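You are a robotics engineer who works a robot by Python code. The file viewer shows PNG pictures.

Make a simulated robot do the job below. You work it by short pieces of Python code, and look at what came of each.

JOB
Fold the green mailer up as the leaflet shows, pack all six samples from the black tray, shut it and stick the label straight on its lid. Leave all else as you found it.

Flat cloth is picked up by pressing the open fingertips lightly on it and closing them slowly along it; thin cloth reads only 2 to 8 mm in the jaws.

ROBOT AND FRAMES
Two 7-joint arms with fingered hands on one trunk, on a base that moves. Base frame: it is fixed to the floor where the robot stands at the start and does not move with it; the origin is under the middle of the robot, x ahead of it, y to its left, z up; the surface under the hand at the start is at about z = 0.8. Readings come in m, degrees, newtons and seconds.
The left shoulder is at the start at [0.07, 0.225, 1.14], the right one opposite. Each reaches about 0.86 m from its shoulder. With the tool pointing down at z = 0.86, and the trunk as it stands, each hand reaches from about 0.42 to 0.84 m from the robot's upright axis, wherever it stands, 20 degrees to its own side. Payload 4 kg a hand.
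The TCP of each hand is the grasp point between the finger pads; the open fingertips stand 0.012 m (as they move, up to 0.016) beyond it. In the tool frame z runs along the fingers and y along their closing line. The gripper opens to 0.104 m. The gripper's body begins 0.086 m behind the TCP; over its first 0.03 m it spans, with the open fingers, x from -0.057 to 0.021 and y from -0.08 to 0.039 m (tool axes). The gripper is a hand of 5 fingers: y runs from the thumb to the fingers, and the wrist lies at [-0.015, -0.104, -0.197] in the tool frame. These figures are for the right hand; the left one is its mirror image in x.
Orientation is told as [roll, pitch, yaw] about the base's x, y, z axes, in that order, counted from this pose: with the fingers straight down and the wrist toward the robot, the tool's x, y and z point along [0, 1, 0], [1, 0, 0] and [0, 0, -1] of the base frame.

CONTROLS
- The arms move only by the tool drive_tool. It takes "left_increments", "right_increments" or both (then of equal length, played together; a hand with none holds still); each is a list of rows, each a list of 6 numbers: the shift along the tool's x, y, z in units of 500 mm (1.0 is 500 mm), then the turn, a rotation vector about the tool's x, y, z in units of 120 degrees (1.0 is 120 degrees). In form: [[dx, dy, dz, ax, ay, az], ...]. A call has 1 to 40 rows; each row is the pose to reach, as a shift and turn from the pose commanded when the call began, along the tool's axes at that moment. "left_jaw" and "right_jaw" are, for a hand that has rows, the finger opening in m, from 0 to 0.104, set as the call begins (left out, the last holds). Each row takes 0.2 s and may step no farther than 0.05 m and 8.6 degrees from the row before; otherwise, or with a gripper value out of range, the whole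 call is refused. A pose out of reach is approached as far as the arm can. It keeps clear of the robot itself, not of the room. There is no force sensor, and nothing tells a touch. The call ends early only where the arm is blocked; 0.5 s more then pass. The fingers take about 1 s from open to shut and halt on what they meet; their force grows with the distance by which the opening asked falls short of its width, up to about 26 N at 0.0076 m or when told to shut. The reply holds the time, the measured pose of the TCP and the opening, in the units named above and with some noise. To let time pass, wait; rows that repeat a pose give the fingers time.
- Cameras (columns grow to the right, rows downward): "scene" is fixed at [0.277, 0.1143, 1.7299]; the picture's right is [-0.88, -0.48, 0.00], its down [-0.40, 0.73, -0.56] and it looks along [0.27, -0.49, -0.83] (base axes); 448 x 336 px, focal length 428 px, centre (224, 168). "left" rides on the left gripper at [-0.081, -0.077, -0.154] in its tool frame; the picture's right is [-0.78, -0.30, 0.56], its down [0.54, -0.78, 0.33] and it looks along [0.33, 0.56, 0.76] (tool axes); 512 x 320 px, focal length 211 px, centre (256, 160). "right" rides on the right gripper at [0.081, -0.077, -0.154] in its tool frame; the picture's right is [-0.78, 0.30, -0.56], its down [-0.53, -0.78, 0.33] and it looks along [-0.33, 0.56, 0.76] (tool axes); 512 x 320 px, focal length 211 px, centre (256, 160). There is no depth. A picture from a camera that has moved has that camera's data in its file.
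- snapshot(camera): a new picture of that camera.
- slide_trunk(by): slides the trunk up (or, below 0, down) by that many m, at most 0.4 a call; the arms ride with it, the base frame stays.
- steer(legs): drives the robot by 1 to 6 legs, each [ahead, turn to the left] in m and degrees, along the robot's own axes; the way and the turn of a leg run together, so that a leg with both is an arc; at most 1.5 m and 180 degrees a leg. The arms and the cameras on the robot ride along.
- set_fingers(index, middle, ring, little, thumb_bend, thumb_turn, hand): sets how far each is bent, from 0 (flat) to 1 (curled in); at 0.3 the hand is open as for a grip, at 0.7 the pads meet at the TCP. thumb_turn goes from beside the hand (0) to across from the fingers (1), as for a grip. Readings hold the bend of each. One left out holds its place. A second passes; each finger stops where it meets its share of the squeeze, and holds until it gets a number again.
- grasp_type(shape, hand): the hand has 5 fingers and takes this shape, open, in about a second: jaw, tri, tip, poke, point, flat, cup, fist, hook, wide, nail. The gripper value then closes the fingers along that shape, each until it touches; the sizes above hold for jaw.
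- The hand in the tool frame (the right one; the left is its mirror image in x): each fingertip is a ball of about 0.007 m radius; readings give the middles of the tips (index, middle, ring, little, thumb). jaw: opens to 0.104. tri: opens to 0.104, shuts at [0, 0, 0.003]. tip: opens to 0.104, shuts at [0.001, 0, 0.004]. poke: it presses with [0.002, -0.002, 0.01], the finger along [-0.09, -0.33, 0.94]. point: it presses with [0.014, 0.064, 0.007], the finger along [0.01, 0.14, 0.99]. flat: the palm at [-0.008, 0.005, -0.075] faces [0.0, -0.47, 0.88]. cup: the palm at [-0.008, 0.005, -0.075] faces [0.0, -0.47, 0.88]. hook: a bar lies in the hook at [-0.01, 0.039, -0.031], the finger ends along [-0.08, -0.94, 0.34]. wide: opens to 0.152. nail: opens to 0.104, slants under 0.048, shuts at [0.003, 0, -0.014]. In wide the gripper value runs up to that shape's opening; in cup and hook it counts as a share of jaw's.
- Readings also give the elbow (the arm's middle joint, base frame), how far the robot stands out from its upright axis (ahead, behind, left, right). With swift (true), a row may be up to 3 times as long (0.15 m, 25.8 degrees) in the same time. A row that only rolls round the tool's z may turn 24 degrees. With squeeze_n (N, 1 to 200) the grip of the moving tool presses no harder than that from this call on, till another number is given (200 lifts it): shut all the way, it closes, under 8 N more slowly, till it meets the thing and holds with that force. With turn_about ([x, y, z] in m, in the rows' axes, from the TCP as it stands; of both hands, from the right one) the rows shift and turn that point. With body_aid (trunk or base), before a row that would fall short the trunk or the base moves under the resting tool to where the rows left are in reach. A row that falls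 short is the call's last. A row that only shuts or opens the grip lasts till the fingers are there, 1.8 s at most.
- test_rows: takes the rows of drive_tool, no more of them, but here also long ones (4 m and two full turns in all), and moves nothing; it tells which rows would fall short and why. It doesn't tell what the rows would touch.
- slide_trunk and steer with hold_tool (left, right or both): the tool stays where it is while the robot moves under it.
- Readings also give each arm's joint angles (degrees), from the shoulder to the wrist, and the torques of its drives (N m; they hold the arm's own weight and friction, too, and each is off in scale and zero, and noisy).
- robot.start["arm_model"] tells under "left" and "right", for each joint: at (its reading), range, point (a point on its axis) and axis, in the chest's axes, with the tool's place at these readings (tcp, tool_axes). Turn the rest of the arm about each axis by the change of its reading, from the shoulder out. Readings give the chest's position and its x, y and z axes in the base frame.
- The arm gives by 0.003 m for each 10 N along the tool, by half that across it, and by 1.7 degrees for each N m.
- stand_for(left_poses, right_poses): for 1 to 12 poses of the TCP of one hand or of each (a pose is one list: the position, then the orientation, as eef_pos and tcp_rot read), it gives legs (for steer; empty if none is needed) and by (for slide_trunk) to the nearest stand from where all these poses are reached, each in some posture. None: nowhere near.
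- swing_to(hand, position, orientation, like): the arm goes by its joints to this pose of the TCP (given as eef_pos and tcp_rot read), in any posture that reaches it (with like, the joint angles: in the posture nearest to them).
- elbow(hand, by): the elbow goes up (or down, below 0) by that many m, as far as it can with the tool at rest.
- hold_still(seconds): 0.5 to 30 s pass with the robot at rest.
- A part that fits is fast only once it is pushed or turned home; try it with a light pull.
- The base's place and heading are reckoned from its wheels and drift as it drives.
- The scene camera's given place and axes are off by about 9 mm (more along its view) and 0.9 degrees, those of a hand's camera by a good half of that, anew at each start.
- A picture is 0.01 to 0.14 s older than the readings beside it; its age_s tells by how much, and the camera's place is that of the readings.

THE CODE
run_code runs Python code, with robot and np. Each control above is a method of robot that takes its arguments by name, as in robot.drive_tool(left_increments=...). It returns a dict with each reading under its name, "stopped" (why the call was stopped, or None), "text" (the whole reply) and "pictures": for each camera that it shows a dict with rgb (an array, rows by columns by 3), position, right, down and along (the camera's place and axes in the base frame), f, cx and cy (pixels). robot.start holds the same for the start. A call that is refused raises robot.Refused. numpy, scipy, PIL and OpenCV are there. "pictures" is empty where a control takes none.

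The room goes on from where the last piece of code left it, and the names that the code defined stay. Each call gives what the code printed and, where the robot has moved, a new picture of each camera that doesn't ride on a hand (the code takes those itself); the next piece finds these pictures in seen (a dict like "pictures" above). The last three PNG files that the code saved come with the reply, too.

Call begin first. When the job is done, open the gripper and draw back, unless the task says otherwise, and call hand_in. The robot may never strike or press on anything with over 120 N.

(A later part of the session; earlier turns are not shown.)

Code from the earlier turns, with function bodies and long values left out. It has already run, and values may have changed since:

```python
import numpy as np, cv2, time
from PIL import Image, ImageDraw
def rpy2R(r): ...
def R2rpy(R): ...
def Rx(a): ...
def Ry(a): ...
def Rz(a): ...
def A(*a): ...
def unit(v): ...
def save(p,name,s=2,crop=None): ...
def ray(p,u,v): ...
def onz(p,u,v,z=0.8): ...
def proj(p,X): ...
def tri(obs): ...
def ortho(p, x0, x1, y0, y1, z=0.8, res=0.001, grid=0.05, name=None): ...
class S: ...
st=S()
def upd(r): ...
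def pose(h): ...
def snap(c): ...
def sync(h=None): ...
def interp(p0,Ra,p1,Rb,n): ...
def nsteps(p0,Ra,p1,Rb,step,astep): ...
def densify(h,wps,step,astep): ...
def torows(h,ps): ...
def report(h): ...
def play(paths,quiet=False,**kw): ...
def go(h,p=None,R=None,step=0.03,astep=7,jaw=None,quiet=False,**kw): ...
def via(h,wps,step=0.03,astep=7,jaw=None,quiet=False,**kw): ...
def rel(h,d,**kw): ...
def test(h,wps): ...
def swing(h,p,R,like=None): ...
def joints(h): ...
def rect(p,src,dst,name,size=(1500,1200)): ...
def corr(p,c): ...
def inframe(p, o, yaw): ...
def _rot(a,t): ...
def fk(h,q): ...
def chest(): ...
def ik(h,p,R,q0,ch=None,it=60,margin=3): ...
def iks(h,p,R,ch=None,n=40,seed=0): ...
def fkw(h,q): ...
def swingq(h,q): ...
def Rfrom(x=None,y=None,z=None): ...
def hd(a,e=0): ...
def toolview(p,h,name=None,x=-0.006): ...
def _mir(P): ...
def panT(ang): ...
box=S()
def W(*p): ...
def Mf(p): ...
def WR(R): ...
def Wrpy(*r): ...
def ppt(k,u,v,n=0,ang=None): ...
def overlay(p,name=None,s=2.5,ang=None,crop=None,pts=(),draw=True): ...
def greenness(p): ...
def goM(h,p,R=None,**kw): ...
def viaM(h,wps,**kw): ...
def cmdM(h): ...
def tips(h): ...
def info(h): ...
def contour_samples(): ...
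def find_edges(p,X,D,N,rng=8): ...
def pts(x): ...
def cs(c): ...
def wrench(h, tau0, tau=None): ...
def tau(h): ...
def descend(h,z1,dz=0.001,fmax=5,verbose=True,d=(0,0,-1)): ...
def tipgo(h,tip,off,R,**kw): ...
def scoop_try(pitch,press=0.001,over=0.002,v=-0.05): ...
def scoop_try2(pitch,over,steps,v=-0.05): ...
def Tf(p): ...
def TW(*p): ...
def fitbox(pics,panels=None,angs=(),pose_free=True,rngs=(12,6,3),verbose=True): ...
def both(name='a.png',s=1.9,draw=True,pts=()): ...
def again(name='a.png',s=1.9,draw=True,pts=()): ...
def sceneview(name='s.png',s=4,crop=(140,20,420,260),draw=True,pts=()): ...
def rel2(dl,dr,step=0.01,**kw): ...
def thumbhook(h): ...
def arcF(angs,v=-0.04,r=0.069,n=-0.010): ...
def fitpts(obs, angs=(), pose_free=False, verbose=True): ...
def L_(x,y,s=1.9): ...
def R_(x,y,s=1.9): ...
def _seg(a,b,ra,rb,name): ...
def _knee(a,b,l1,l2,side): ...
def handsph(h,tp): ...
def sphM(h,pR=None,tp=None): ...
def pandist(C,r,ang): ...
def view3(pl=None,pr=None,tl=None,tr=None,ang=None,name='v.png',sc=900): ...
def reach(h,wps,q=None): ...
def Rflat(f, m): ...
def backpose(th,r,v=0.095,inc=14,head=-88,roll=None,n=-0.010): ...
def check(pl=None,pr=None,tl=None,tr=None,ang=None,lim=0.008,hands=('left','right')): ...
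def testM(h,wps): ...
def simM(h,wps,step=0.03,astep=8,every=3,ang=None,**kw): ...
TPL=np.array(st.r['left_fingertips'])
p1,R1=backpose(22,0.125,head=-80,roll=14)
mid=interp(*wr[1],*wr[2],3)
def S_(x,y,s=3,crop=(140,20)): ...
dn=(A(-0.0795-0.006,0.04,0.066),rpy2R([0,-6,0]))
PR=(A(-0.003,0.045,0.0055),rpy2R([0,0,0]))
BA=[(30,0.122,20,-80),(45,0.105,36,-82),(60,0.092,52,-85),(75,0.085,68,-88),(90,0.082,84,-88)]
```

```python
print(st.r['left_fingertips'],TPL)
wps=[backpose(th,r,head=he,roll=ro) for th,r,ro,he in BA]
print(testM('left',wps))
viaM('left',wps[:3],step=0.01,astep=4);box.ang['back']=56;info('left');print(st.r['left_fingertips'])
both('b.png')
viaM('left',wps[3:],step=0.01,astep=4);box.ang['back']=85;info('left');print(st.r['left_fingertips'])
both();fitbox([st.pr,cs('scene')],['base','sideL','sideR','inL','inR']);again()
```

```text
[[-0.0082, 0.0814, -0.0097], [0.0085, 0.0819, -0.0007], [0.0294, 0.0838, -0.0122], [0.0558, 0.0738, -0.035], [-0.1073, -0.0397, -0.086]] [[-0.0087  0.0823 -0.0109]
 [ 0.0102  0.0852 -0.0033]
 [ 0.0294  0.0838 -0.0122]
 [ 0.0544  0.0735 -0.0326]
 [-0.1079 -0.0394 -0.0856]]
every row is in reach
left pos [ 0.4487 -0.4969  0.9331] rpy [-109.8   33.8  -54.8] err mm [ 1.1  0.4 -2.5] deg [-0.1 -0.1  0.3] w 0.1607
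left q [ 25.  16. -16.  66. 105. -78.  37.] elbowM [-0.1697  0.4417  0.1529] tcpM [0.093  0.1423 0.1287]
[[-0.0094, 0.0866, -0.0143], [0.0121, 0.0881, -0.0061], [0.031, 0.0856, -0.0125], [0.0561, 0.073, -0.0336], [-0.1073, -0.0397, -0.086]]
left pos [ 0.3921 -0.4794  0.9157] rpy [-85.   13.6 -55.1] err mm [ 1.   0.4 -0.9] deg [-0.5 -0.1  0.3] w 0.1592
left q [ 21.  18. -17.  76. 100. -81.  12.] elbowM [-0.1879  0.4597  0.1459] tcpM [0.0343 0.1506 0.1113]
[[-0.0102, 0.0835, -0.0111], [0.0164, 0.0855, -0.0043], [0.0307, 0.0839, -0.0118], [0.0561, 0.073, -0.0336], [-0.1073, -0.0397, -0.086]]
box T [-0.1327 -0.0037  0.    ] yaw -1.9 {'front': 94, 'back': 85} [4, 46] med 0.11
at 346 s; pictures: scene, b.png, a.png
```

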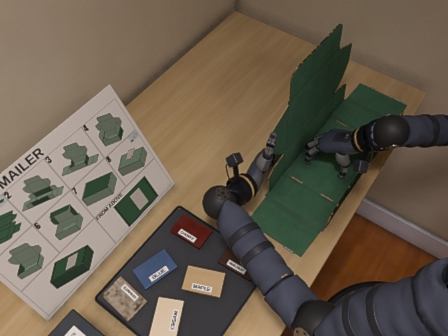

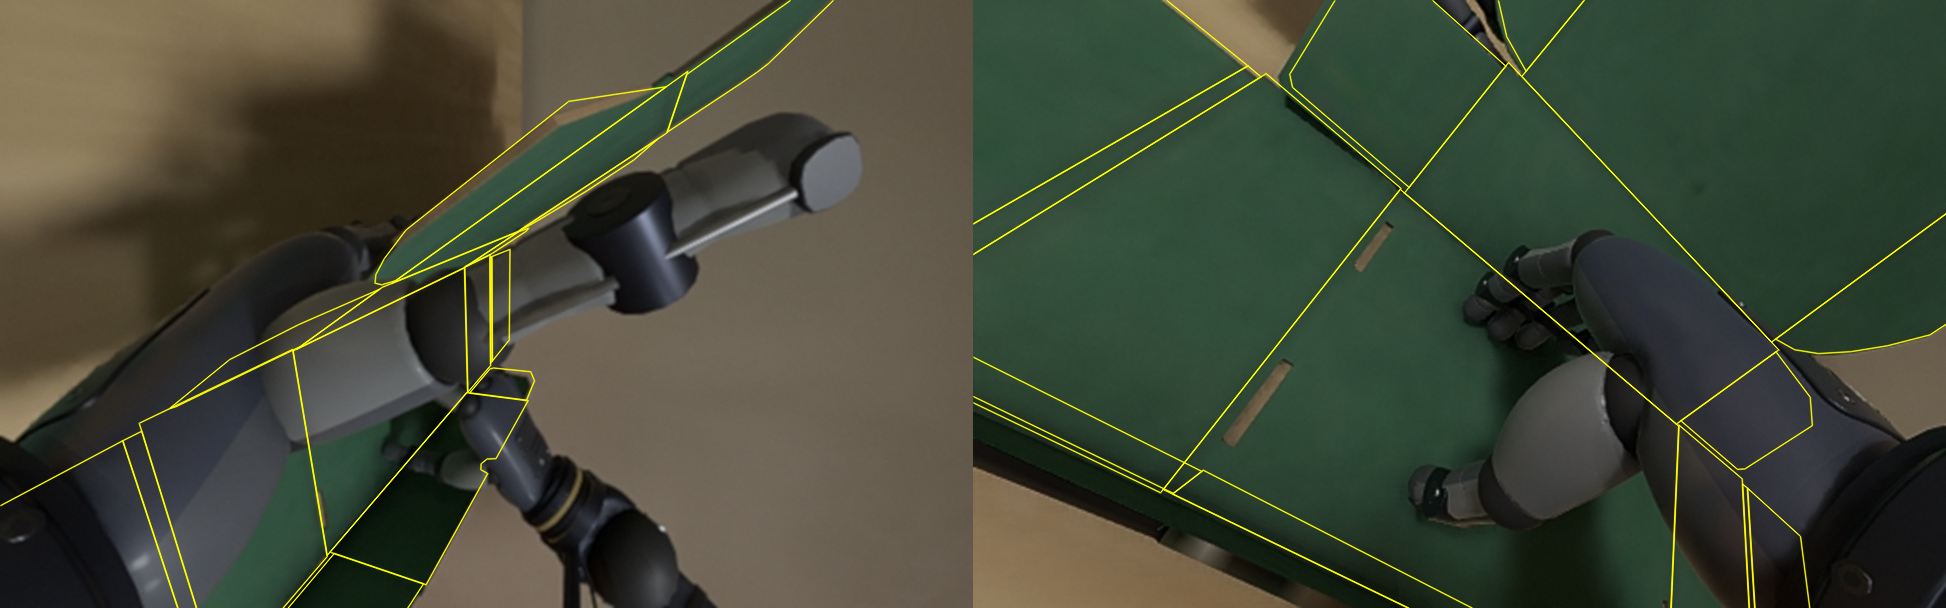

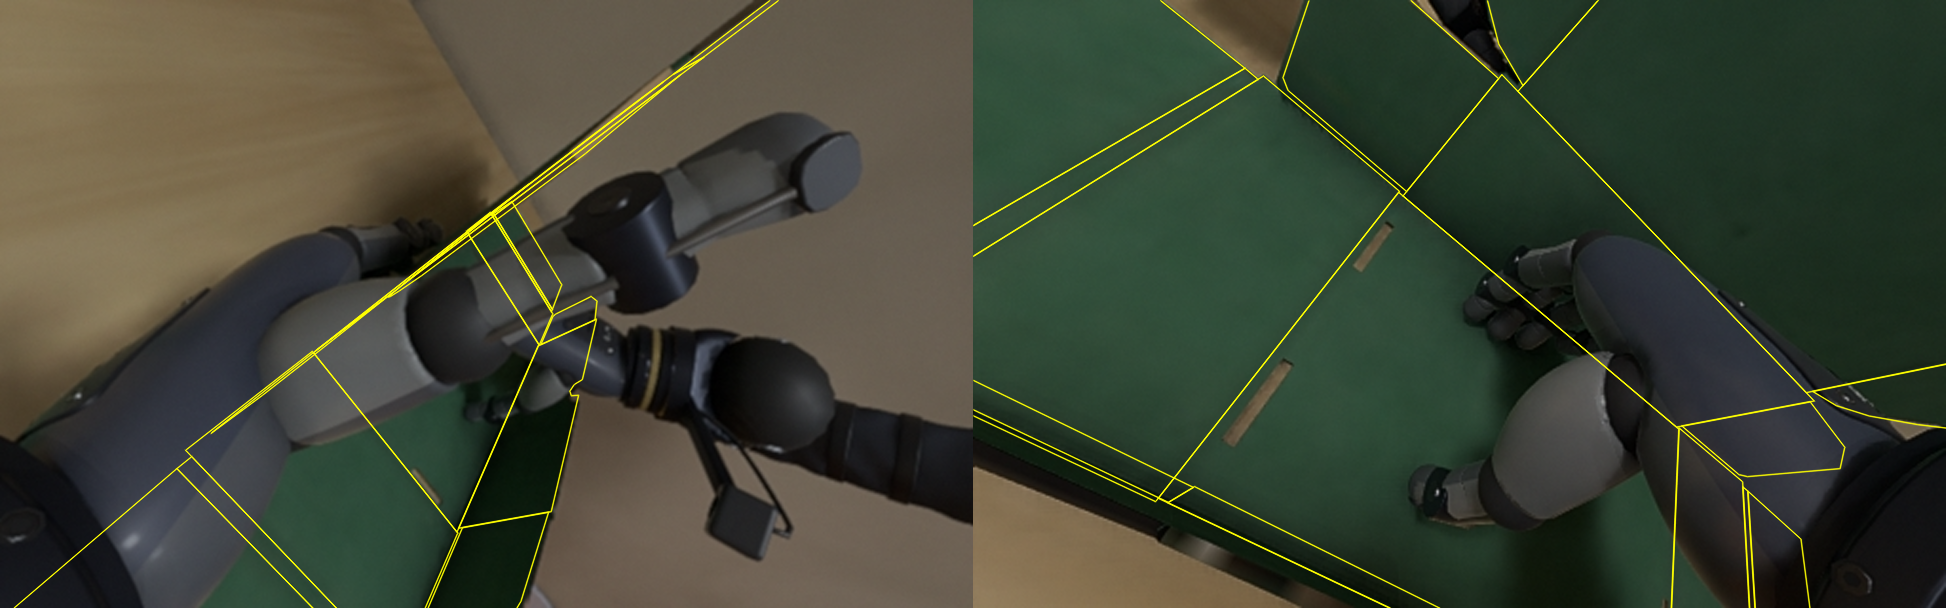

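```python
viaM('left',[backpose(75,0.085,head=-88,roll=68),backpose(60,0.092,head=-85,roll=52),backpose(45,0.105,head=-82,roll=36)],step=0.015,astep=5);box.ang['back']=50
both()
JAW=np.array([[0.0056,0.0579,0.0032],[-0.0107,0.0589,0.0044],[-0.028,0.0596,-0.0002],[-0.0433,0.0569,-0.0194],[0.0002,-0.0584,0.0013]])
for pit in (0,6):
  R=rpy2R([0,pit,0]);PR=(A(-0.03,0.045,0.002)-R@JAW[1],R)
  for th in (110,125,136): print(pit,th,check(backpose(th,0.082,head=-88,roll=th-6),PR,tr=JAW,ang={'front':94,'back':th},lim=0.02,hands=['right']))
print(testM('right',[PR]))
```

```text
left pos [ 0.4834 -0.5068  0.9356] rpy [-126.3   43.4  -58.5] err mm [ 1.3 -0.8 -1.8] deg [ 0.   0.1 -0. ] w 0.1593
0 110 LR 87(mT,m1) | r-base:mT-5,iT-4,rT+0,m2+1 | r-front:palm+1,l1+9,i1+14,r1+14 | r-table:mT-2
0 125 LR 69(mT,m1) | r-base:mT-5,iT-4,rT+0,m2+1 | r-front:palm+1,l1+9,i1+14,r1+14 | r-table:mT-2
0 136 LR 57(mT,m1) | r-base:mT-5,iT-4,rT+0,m2+1 | r-front:palm+1,l1+9,i1+14,r1+14 | r-lid:palm+18 | r-tuck:wrist-1 | r-table:mT-2
6 110 LR 84(mT,m1) | r-base:mT-5,iT-4,rT+0,m2+1 | r-front:palm+10,t0+18,l1+18 | r-table:mT-2
6 125 LR 66(mT,m1) | r-base:mT-5,iT-4,rT+0,m2+1 | r-front:palm+10,t0+18,l1+18 | r-table:mT-2
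6 136 LR 54(mT,m1) | r-base:mT-5,iT-4,rT+0,m2+1 | r-front:palm+10,t0+18,l1+18 | r-lid:palm+10,wrist+11,m1+14,i1+14 | r-tuck:wrist-27,stalk+15,cam+18,palm+18 | r-table:mT-2
every row is in reach
at 349 s; pictures: scene, a.png
```

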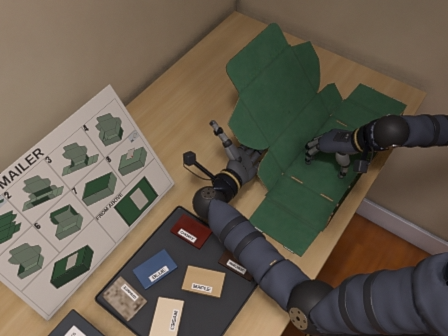

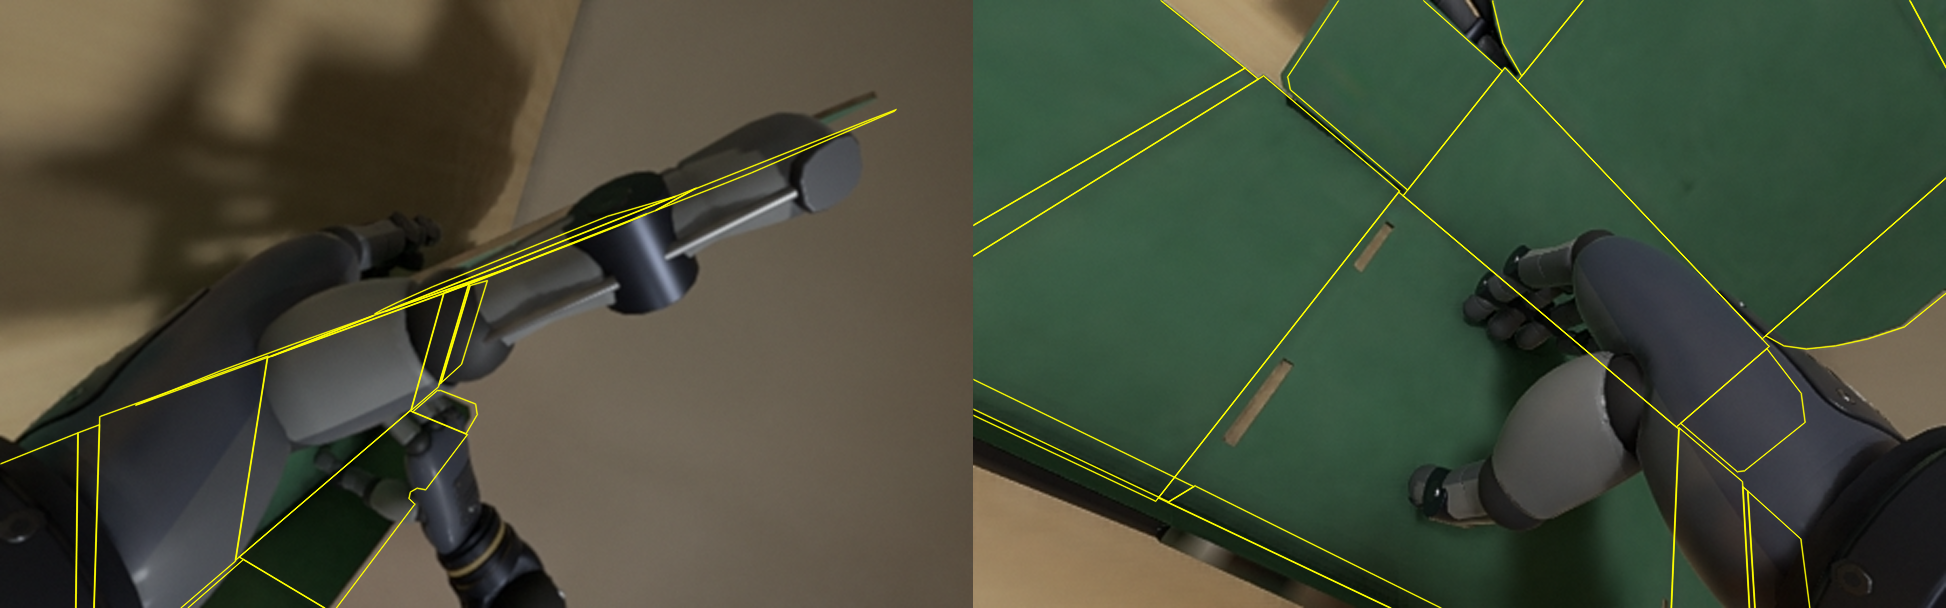

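```python
R=rpy2R([0,2.5,0]);PR=(A(-0.033,0.05,0.002)-R@JAW[1],R)
rel('right',(0,0,0.10),quiet=True);goM('right',PR[0]+A(0,0,0.10),R,jaw=0.104,quiet=True);upd(robot.hold_still(seconds=0.5));info('right')
goM('right',PR[0]+A(0,0,0.01),step=0.015,quiet=True);goM('right',PR[0],step=0.002)
viaM('left',[backpose(th,r,head=he,roll=ro) for th,r,ro,he in BA[2:]]+[backpose(105,0.08,head=-88,roll=99)],step=0.01,astep=4);box.ang['back']=100
both('b.png');print(st.r['right_fingertips'])
```

```text
right q [  20.   23.  -55.  138.    4. -107.   52.] elbowM [-0.3009 -0.1946  0.1461] tcpM [-0.0924  0.0609  0.1084]
right pos [ 0.2503 -0.5489  0.8153] rpy [-0.   1.8 -9.2] err mm [-0.6 -0.9  1.9] deg [-0.1 -0.7 -0.1] w 0.1016
left pos [ 0.3669 -0.4734  0.8986] rpy [-73.9   4.6 -56.9] err mm [ 0.8 -0.8 -1.6] deg [-0.1 -0.1  0.1] w 0.1578
[[0.006, 0.0585, 0.0023], [-0.0115, 0.0598, 0.0031], [-0.028, 0.0605, 0.001], [-0.043, 0.0572, -0.0192], [0.0003, -0.0588, 0.0021]]
at 359 s; pictures: scene, b.png
```

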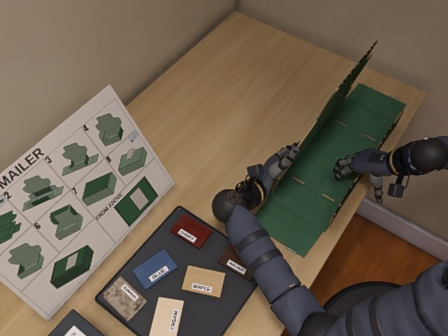

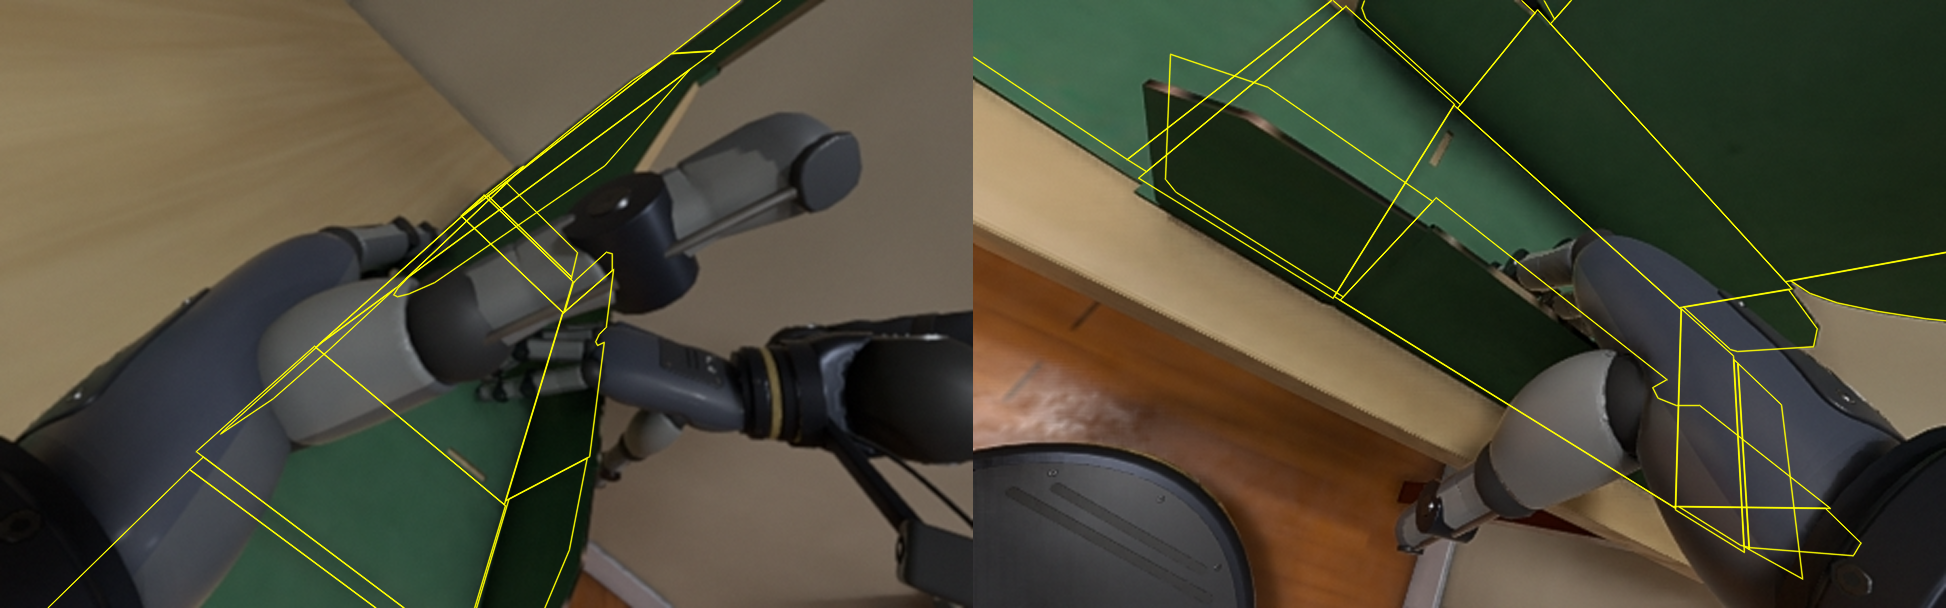

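```python
viaM('left',[backpose(th,0.078,head=-88,roll=th-6) for th in (115,124,132)],step=0.01,astep=4);box.ang['back']=129
both('b.png')
viaM('left',[backpose(th,0.08,head=-88,roll=th-6) for th in (115,100,85,72)],step=0.015,astep=5);box.ang['back']=87;box.ang['front']=86
both();fitbox([st.pr,cs('scene')],['base','sideL','sideR','inL','inR']);again()
```

```text
left pos [ 0.3405 -0.4623  0.8575] rpy [-53.5 -10.5 -64.4] err mm [ 1.3 -0.6 -2.1] deg [-0.   0.1  0.2] w 0.1598
left pos [ 0.4184 -0.4874  0.9211] rpy [-98.6  25.8 -55.9] err mm [-0.8  1.  -2.5] deg [ 0.1  0.4 -0.2] w 0.1593
box T [-0.1353 -0.0046  0.    ] yaw -0.79 {'front': 86, 'back': 87} [8, 48] med 0.13
at 364 s; pictures: scene, b.png, a.png
```

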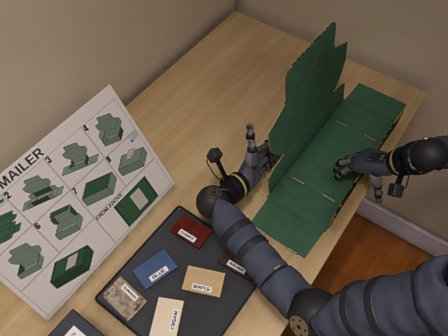

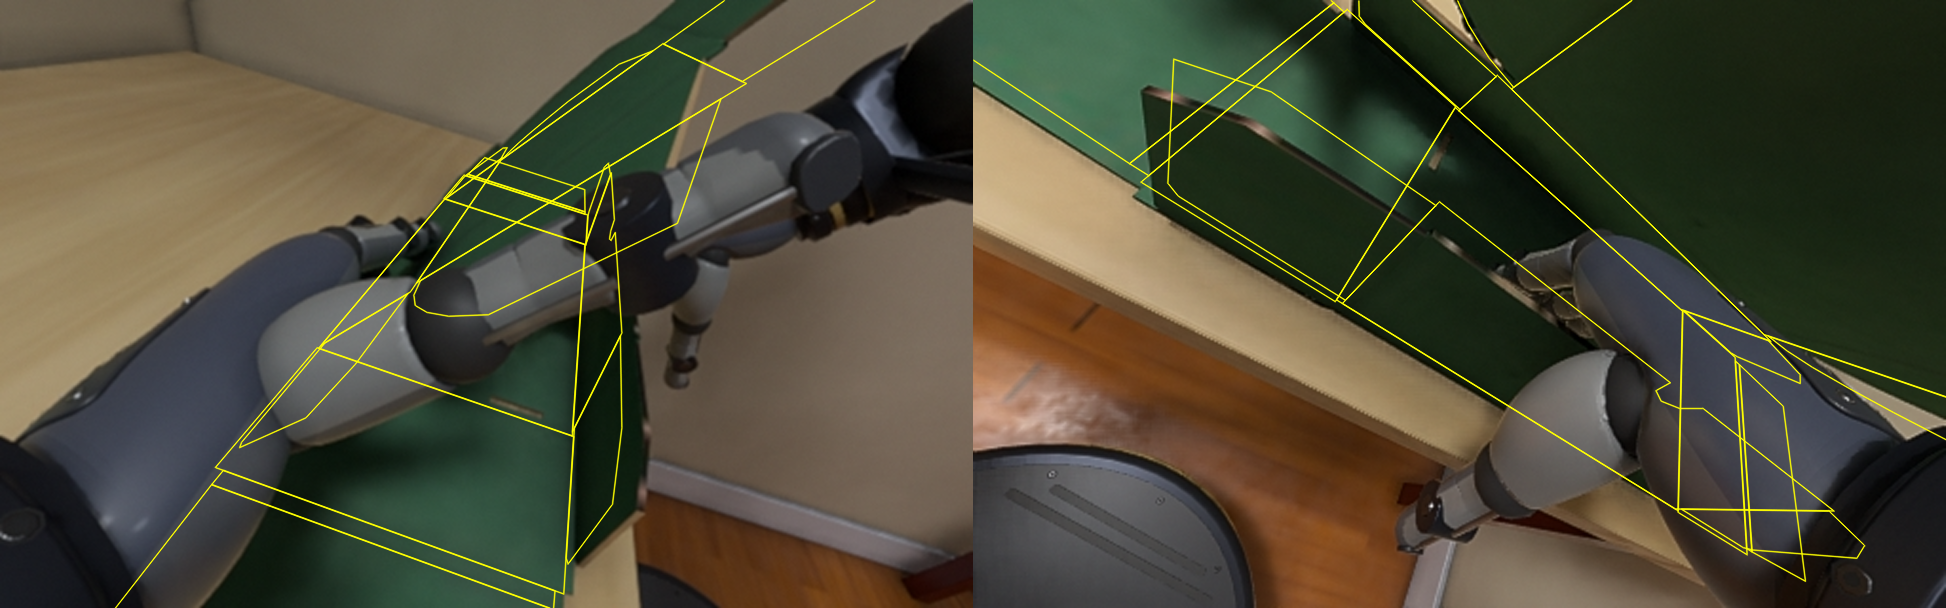

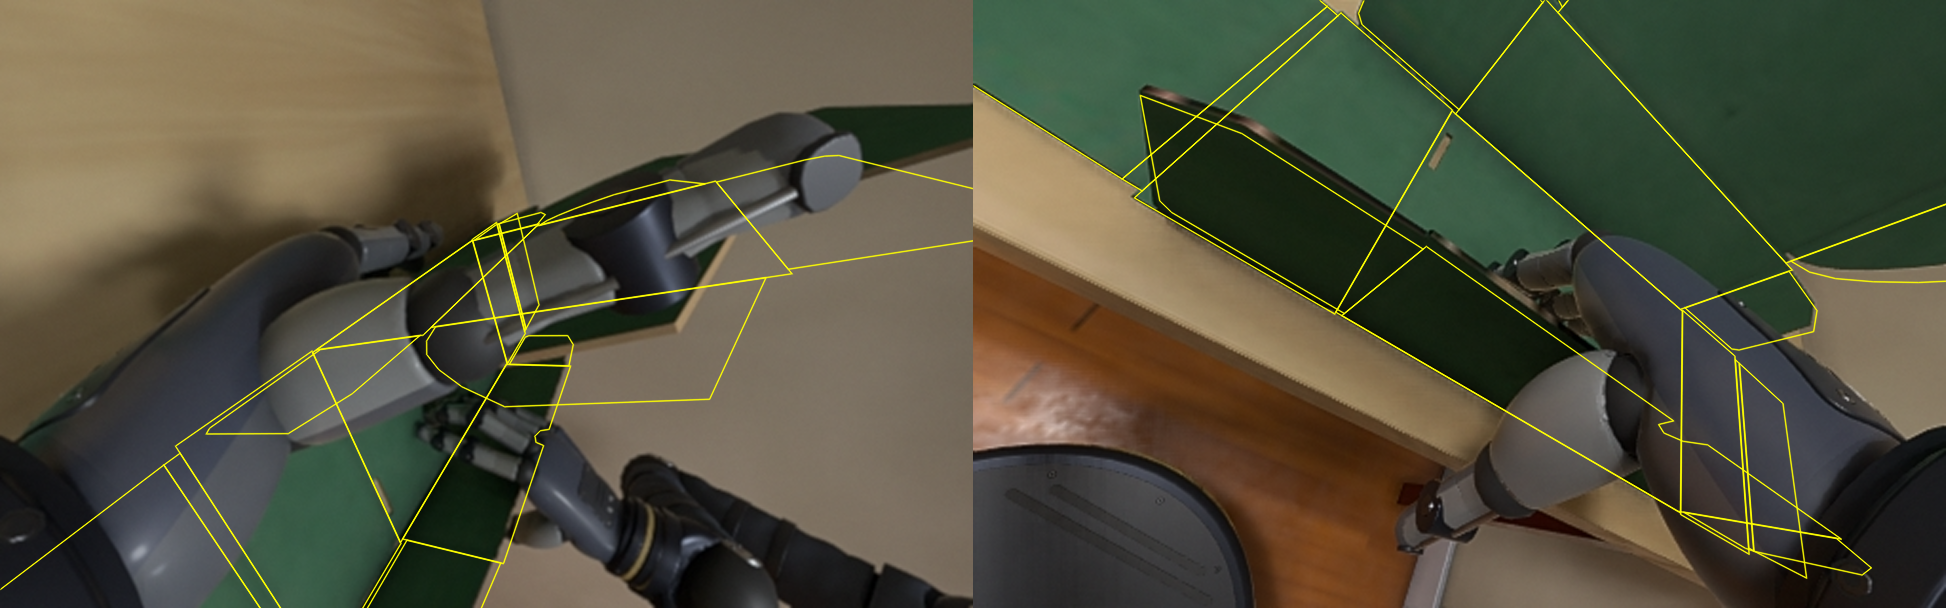

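```python
viaM('left',[backpose(th,0.078,head=-88,roll=th-6) for th in (85,100,115,124,132,138)],step=0.012,astep=4)
viaM('left',[backpose(th,0.08,head=-88,roll=th-6) for th in (125,112,100,85,74)],step=0.015,astep=5)
p,R=cmdM('left');goM('left',p+A(-0.01,0.13,0.01),R)
box.ang['back']=85;box.ang['front']=88
both();fitbox([st.pl,st.pr,cs('scene')],['base','sideL','sideR','inL','inR']);again();sceneview(s=4,crop=(220,0,448,270))
```

```text
left pos [ 0.3316 -0.4605  0.8481] rpy [-48.6 -13.7 -65.4] err mm [ 1.6 -0.3 -1.3] deg [-0.2  0.1  0.5] w 0.1586
left pos [ 0.4121 -0.4871  0.9206] rpy [-96.8  24.3 -54.4] err mm [ 1.7 -0.7 -2.5] deg [ 0.1  0.1 -0.1] w 0.1595
left pos [ 0.4189 -0.3549  0.9305] rpy [-97.2  24.5 -54.5] err mm [ 0.3  1.4 -2.6] deg [0.  0.5 0. ] w 0.1595
box T [-0.1352 -0.0029  0.    ] yaw -0.67 {'front': 88, 'back': 85} [26, 7, 51] med 0.36
at 374 s; pictures: scene, a.png, s.png
```

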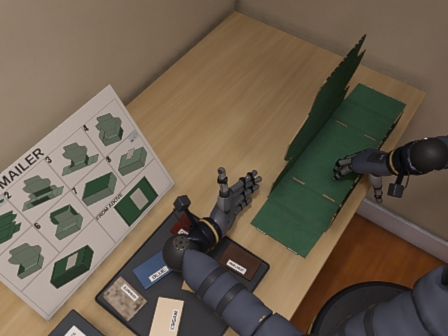

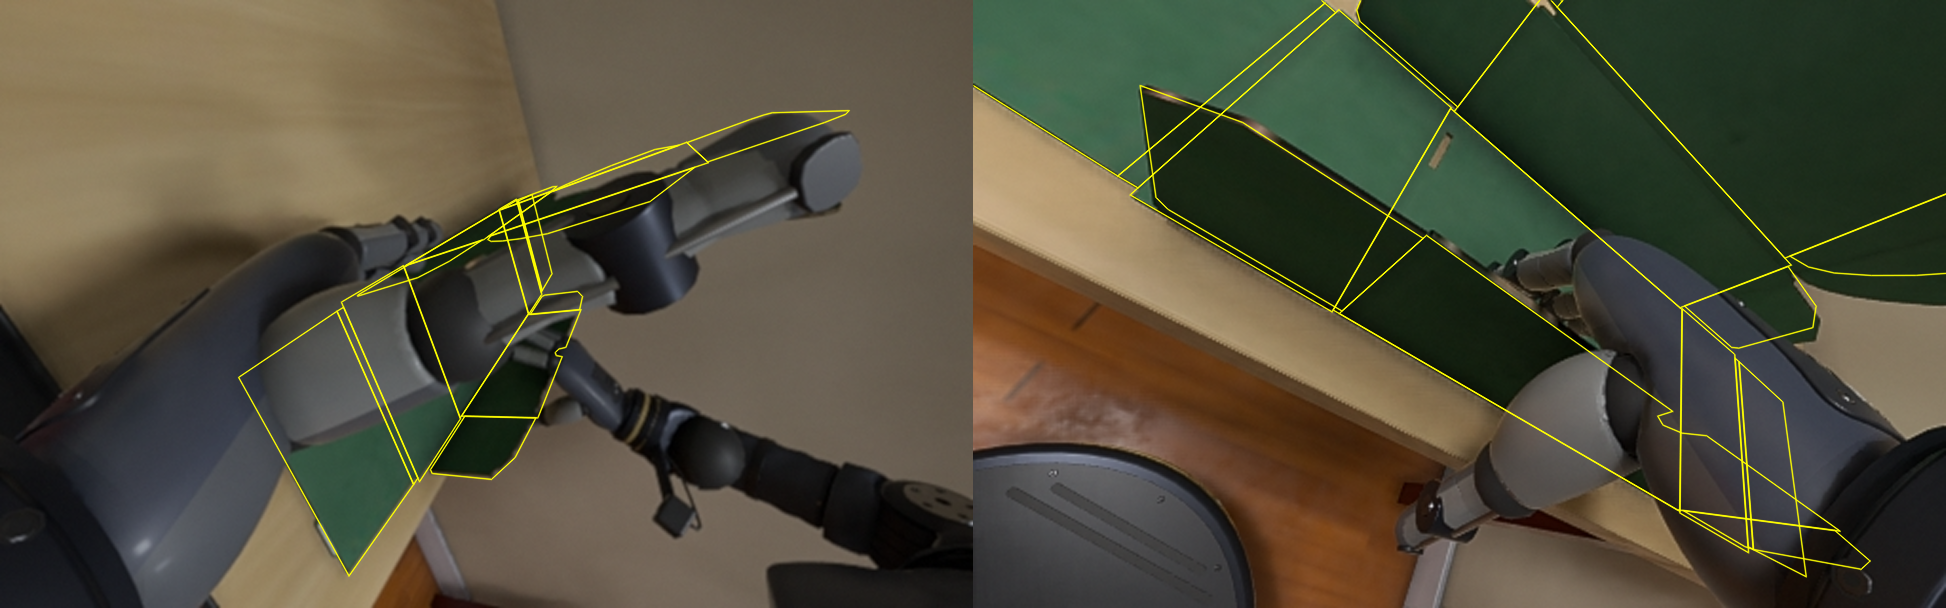

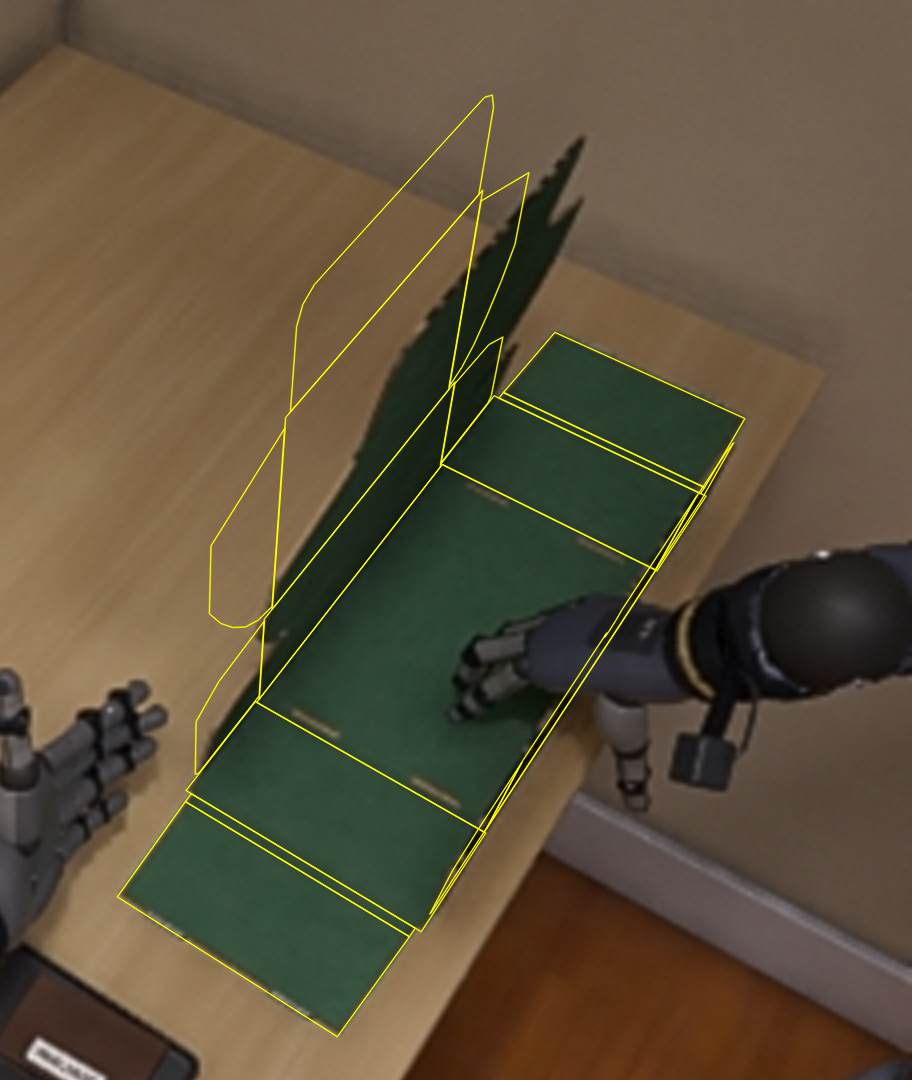

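```python
S4=lambda x,y:S_(x,y,4,(220,0))
fitpts([(st.ps,('wingR',0.292,-0.189),S4(582,200)),(st.ps,('tuck',0.399,-0.105),S4(583,137)),(st.ps,('beR',0.146,-0.201),S4(517,348)),(st.ps,('wingL',0.292,0.189),S4(358,458)),(st.pr,('beR',0.146,-0.201),R_(1820,310)),(st.pr,('back',0.164,0.116),R_(1555,12))],['back','lid'])
upd(robot.hold_still(seconds=10))
sceneview(s=3,crop=(220,0,448,270))
```

```text
box T [-0.1352 -0.0029  0.    ] yaw -0.67 {'front': 88, 'back': 87.7, 'lid': 11.4} res [ -0.7  -1.2   2.3  -0.3  -2.5  -2.3 -22.7  29.8  -3.3  10.9  -0.1  -2. ]
at 384 s; pictures: scene, s.png
```

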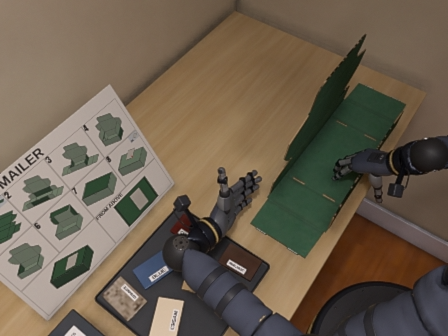

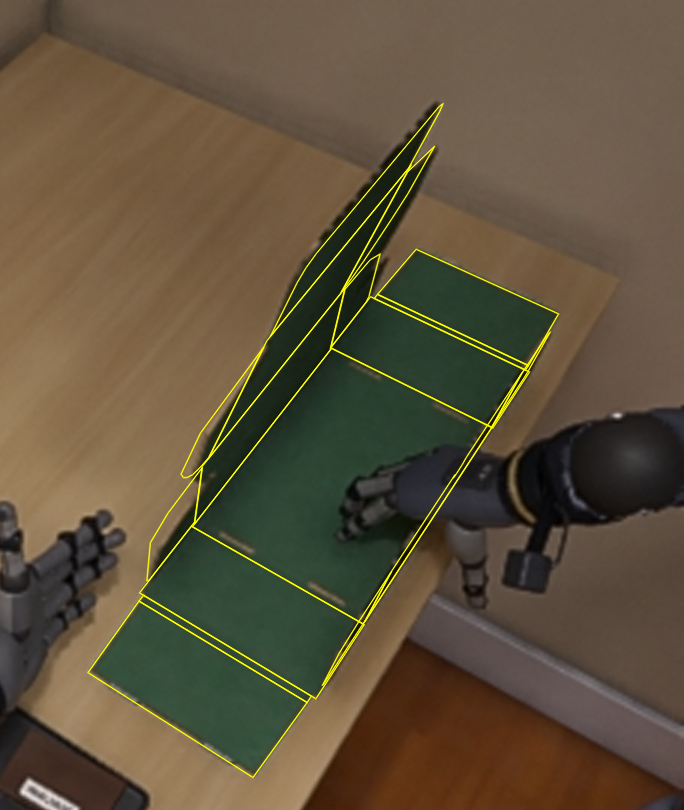

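```python
fitpts([(st.ps,('wingR',0.292,-0.189),S_(436,150,3,(220,0))),(st.ps,('tuck',0.399,-0.105),S_(437,103,3,(220,0))),(st.ps,('beR',0.146,-0.201),S_(388,261,3,(220,0))),(st.pr,('back',0.164,0.116),R_(1555,12))],['back','lid'])
upd(robot.set_fingers(hand='left',index=0.0,middle=0.0,ring=0.0,little=0.0,thumb_bend=0.7));upd(robot.hold_still(seconds=1.5));TPL=np.array(st.r['left_fingertips']);print(TPL)
def inpose(th,r,v=0.085,inc=14,head=-72,n=0.008):
    R=Rflat(hd(head,-inc),A(-np.sin(np.radians(th)),0,np.cos(np.radians(th))))
    return ppt('back',0.082+r,v,n,{'back':th})-R@TPL[1],R
w0=inpose(104,0.17)
wps=[(cmdM('left')[0]+A(-0.06,0.03,0.06),w0[1]),(w0[0]+A(-0.01,0.12,0),w0[1]),w0]
simM('left',wps)
for th in (90,75,60): print(check(inpose(th,0.17),ang={'front':88,'back':th},hands=['left']))
print(testM('left',wps+[inpose(60,0.17)]))
```

```text
box T [-0.1352 -0.0029  0.    ] yaw -0.67 {'front': 88, 'back': 91.9, 'lid': 5.0} res [-0.1 -1.3  1.2 -1.5 -1.1 -1.6 -1.2  0.6]
[[-0.0121  0.096  -0.0243]
 [ 0.0105  0.1055 -0.0192]
 [ 0.0314  0.0983 -0.0243]
 [ 0.0552  0.0749 -0.0357]
 [-0.0955  0.0099 -0.0612]]
0 [ 13.  31.  -5.  82. 109. -88.  20.]  [-0.34  0.54  0.16] LR 216(mT,i1)
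3 [  0.  35.   6. 104. 106. -80.  12.]  [-0.39  0.57  0.17] LR 232(mT,palm)
6 [-10.  33.   9. 117. 101. -74.  10.]  [-0.44  0.57  0.16] LR 191(tT,cam)
9 [-13.  29.   2. 123.  92. -68.  13.]  [-0.46  0.55  0.15] LR 132(mT,palm)
12 [ -5.  23. -10. 123.  80. -65.  20.]  [-0.44  0.51  0.13] LR 94(rT,palm)
13 [ -3.  20. -13. 122.  76. -64.  22.]  [-0.43  0.5   0.12] LR 85(lT,palm)
LR 110(lT,i1) | l-lid:m2-1,mT+1,r2+3,rT+4 | l-wingL:m1-1,m2-1,r1+2,r2+2
LR 137(lT,i1) | l-lid:m2+1,mT+1,r2+5,rT+5 | l-wingL:m1+1,m2+1,r1+5,r2+5
LR 159(lT,m1) | l-lid:mT+1,m2+1,rT+5,r2+5 | l-wingL:m2+2,m1+2,r2+6,r1+6
every row is in reach
at 386 s; pictures: scene
```

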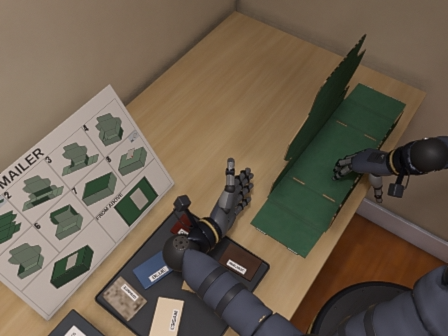

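```python
viaM('left',wps,quiet=True)
viaM('left',[inpose(th,0.17) for th in (95,85,75,70)],step=0.012)
sceneview('b.png',s=3,crop=(220,0,448,270),draw=False);pb=st.ps
viaM('left',[inpose(th,0.17) for th in (80,90,100)],step=0.02)
sceneview(s=3,crop=(220,0,448,270),draw=False)
Image.fromarray(np.hstack([np.array(Image.open('b.png')),np.array(Image.open('s.png'))])).save('a.png')
import os; os.remove('b.png');os.remove('s.png')
```

```text
left pos [ 0.3865 -0.5133  1.0158] rpy [-93.3  21.6 -38. ] err mm [-0.2 -1.1  0.1] deg [ 0.1  0.5 -0. ] w 0.111
left pos [ 0.2917 -0.4921  0.974 ] rpy [-70.1   1.7 -40.6] err mm [ 0.2 -1.4 -2.5] deg [0.1 0.2 0.3] w 0.1096
at 394 s; pictures: scene, a.png
```

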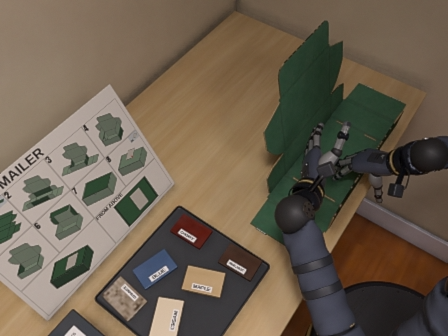

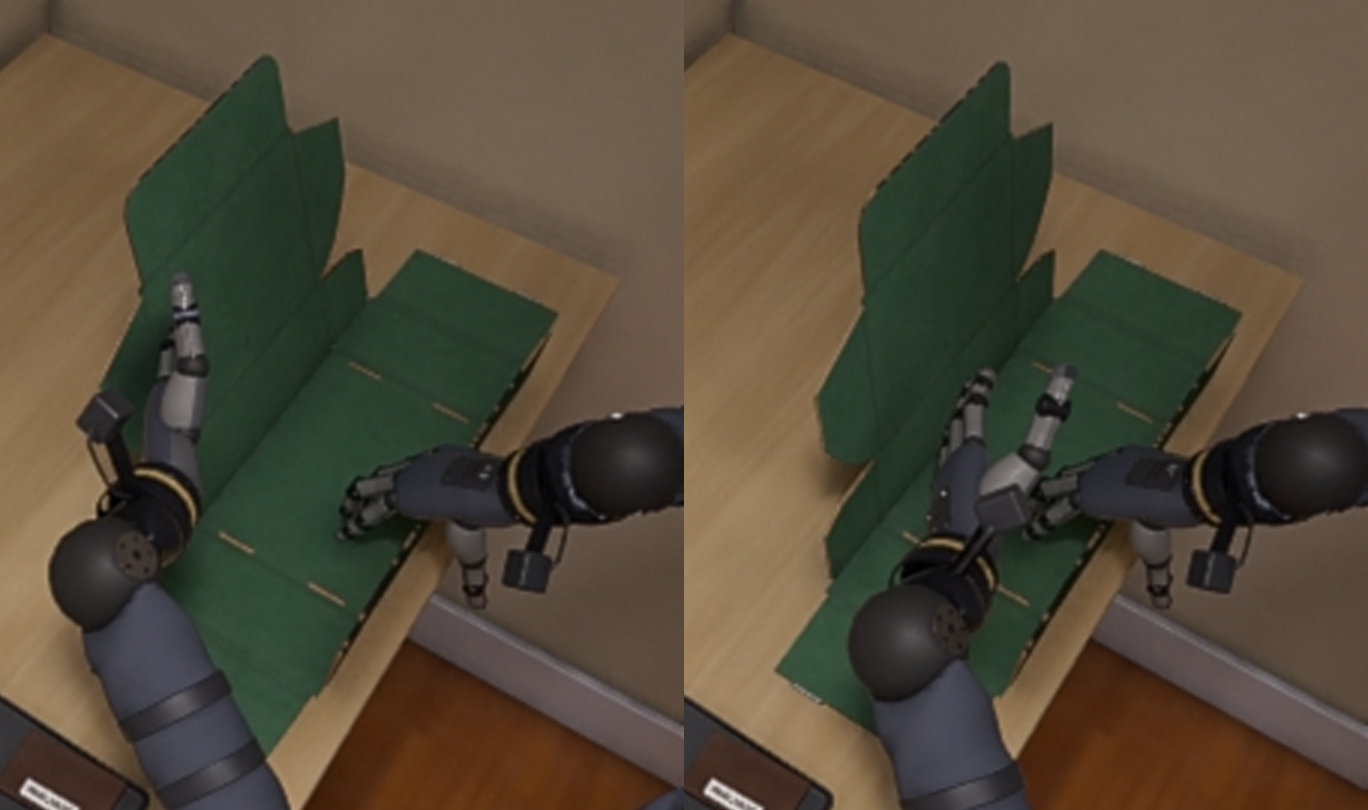

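```python
S3=lambda x,y:S_(x,y,3,(220,0))
fitpts([(pb,('wingR',0.292,-0.189),S3(337,119)),(pb,('tuck',0.399,-0.105),S3(270,55)),(pb,('beR',0.146,-0.201),S3(360,250)),(pb,('back',0.164,-0.118),S3(321,279)),(pb,('wingL',0.292,0.189),S3(102,388))],['back','lid'])
fitpts([(st.ps,('wingR',0.292,-0.189),S3(1052-684,122)),(st.ps,('tuck',0.399,-0.105),S3(1005-684,61)),(st.ps,('beR',0.146,-0.201),S3(1053-684,251)),(st.ps,('back',0.164,-0.118),S3(1018-684,281)),(st.ps,('wingL',0.292,0.189),S3(816-684,398)),(st.ps,('beL',0.146,0.201),S3(826-684,538))],['back','lid'])
```

```text
box T [-0.1352 -0.0029  0.    ] yaw -0.67 {'front': 88, 'back': 72.2, 'lid': -2.9} res [ 0.7 -0.6  0.7 -1.4  1.1 -0.4 -0.4  1.9 -1.7 -0.4]
box T [-0.1352 -0.0029  0.    ] yaw -0.67 {'front': 88, 'back': 80.0, 'lid': -2.9} res [ 0.6  0.   0.4 -1.3  0.9  0.  -1.   2.2 -0.9 -0.3 -0.2  0.1]
at 394 s; pictures: none, as the robot has not moved
```

```python
goM('left',A(-0.03,0.27,0.15),rpy2R([0,-25,-80]),step=0.04);info('left')
upd(robot.grasp_type(shape='point',hand='left'));upd(robot.hold_still(seconds=2));TPL=np.array(st.r['left_fingertips']);print(TPL)
rel('right',(0,0,0.11),quiet=True)
PR=(A(-0.015,-0.005,0.0055),rpy2R([0,0,65]))
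goM('right',PR[0]+A(0,0,0.11),PR[1],jaw=0.09);info('right')
def earpose(k,phi,R,tp,rho=0.056,z=0.035,n=-0.010,ang=None):
    sg=1 if k[2]=='L' else -1;su=-1 if k[0]=='f' else 1
    a=dict(box.ang if ang is None else ang);a[k]=phi
    return ppt(k,su*(0.082+z),sg*(0.124+rho),n,a)-R@tp,R
Rb=rpy2R([0,-25,-88]);Rf=rpy2R([0,-25,-70])
for k,R in (('beL',Rb),('feL',Rf)):
    for phi in (-10,0,30,60,90,125):
        a=dict(box.ang);a[k]=max(phi,0);print(k,phi,check(earpose(k,phi,R,TPL[0]),PR,ang=a))
```

```text
left pos [ 0.3386 -0.3506  0.9543] rpy [ -0.1 -24.9 -87.8] err mm [ 1.8 -0.8 -0.1] deg [0.1 0.1 0.1] w 0.1108
left q [ -7.  40.   2. 128.  88. -67. -46.] elbowM [-0.2953  0.5968  0.1802] tcpM [-0.0281  0.2695  0.1499]
[[-0.0138  0.0627  0.0005]
 [ 0.0103 -0.0072 -0.0578]
 [ 0.025  -0.0099 -0.062 ]
 [ 0.0362 -0.0105 -0.0674]
 [-0.0179  0.0305 -0.0268]]
right pos [ 0.3129 -0.6247  0.9209] rpy [ 0.   0.  57.3] err mm [-1.  -0.4  1. ] deg [ 0.  -0.   0.2] w 0.0888
right q [ 36.  43. -45. 116.  71. -72. -24.] elbowM [-0.2823 -0.2941  0.24  ] tcpM [-0.0159 -0.0056  0.1165]
beL -10 LR 136(iT,m1) | l-beL:i1+4,i2+4 | r-base:iT-6,mT-6,tT-5,rT-1 | r-table:iT-3
beL 0 LR 133(iT,m1) | l-beL:i2-4,i1-1,iT+0 | r-base:iT-6,mT-6,tT-5,rT-1 | r-table:iT-3
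beL 30 LR 119(iT,m1) | l-beL:iT+0,i2+1 | r-base:iT-6,mT-6,tT-5,rT-1 | r-table:iT-3
beL 60 LR 96(iT,m1) | l-beL:iT+0,i2+3 | r-base:iT-6,mT-6,tT-5,rT-1 | r-table:iT-3
beL 90 LR 67(iT,m1) | l-beL:iT+0,i2+4 | r-base:iT-6,mT-6,tT-5,rT-1 | r-table:iT-3
beL 125 LR 35(iT,m1) | l-beL:iT+0,i2+3 | l-wingL:l1+2,palm+4 | r-base:iT-6,mT-6,tT-5,rT-1 | r-table:iT-3
feL -10 LR 155(iT,i2) | r-base:iT-6,mT-6,tT-5,rT-1 | r-table:iT-3
feL 0 LR 152(iT,i2) | l-feL:iT+0,i2+1,i1+6 | r-base:iT-6,mT-6,tT-5,rT-1 | r-table:iT-3
feL 30 LR 135(iT,i2) | l-feL:iT+0,i2+2 | r-base:iT-6,mT-6,tT-5,rT-1 | r-table:iT-3
feL 60 LR 110(iT,m1) | l-feL:iT+0,i2+3 | r-base:iT-6,mT-6,tT-5,rT-1 | r-table:iT-3
feL 90 LR 81(iT,m1) | l-feL:iT+0,i2+4 | r-base:iT-6,mT-6,tT-5,rT-1 | r-table:iT-3
feL 125 LR 52(iT,i2) | l-feL:iT+0,i2+2 | r-base:iT-6,mT-6,tT-5,rT-1 | r-table:iT-3
at 403 s; pictures: scene
```

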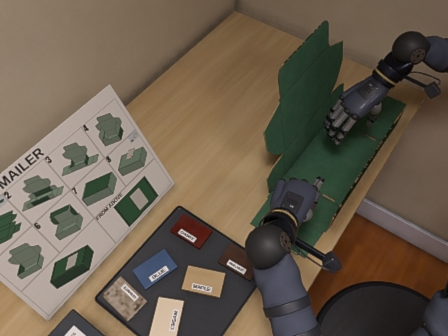

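```python
lib13=r'''
_report0=report
def report(h):
    _report0(h)
    e=Tf(st.r['right_elbow'])
    if e[1]<-0.28: print('  !! right elbow T',e)
'''
open('lib13.py','w').write(lib13); exec(lib13)
upd(robot.elbow(hand='right',by=-0.06));info('right');print(st.r['stands out'])
goM('right',PR[0]+A(0,0,0.01),step=0.02,quiet=True);goM('right',PR[0],step=0.002);info('right')
both();fitbox([st.pl,st.pr,cs('scene')],['base','sideL','sideR','inL','inR'])
e0=earpose('feL',-14,Rf,TPL[0])
viaM('left',[(e0[0]+A(0,0.03,0.09),Rf),e0]);info('left')
viaM('left',[earpose('feL',a,Rf,TPL[0]) for a in range(-5,126,10)],step=0.01);box.ang['feL']=120
print(st.r['left_fingertips'][0]);both('b.png')
viaM('left',[earpose('feL',a,Rf,TPL[0]) for a in range(115,54,-15)],step=0.015);box.ang['feL']=85
both()
```

```text
right q [ 24.  31. -27. 116.  63. -87. -30.] elbowM [-0.2912 -0.2356  0.1773] tcpM [-0.0161 -0.0057  0.1163]
[0.504, 0.27, 0.516, 0.462]
right pos [ 0.312  -0.6231  0.8152] rpy [-0.3 -0.6 57.2] err mm [-1.9  1.2  5.3] deg [ 0.3 -0.6  0.1] w 0.0883
right q [ 16.  30. -31. 105.  58. -73. -42.] elbowM [-0.3307 -0.2239  0.1567] tcpM [-0.017  -0.0041  0.0108]
box T [-0.136  -0.0026  0.    ] yaw -0.73 {'front': 88, 'back': 80.0, 'lid': -2.9} [42, 14, 36] med 0.23
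left pos [ 0.2476 -0.3759  0.8111] rpy [  0.  -25.  -77.8] err mm [-1.6 -2.5 -1.4] deg [-0.  -0.   0.2] w 0.0961
left q [-32.  25.  -6. 125.  70. -48. -64.] elbowM [-0.4344  0.5447  0.1694] tcpM [-0.1142  0.2315  0.0067]
left pos [ 0.3134 -0.4607  0.8135] rpy [ -0.1 -25.2 -77.7] err mm [ 0.6 -1.8 -1.6] deg [-0.2  0.   0.2] w 0.0961
[-0.0126, 0.0622, 0.0002]
left pos [ 0.3115 -0.3954  0.8149] rpy [ -0.  -25.2 -77.7] err mm [ 1.2 -1.7  0.2] deg [-0.2 -0.   0.3] w 0.0961
at 414 s; pictures: scene, b.png, a.png
```

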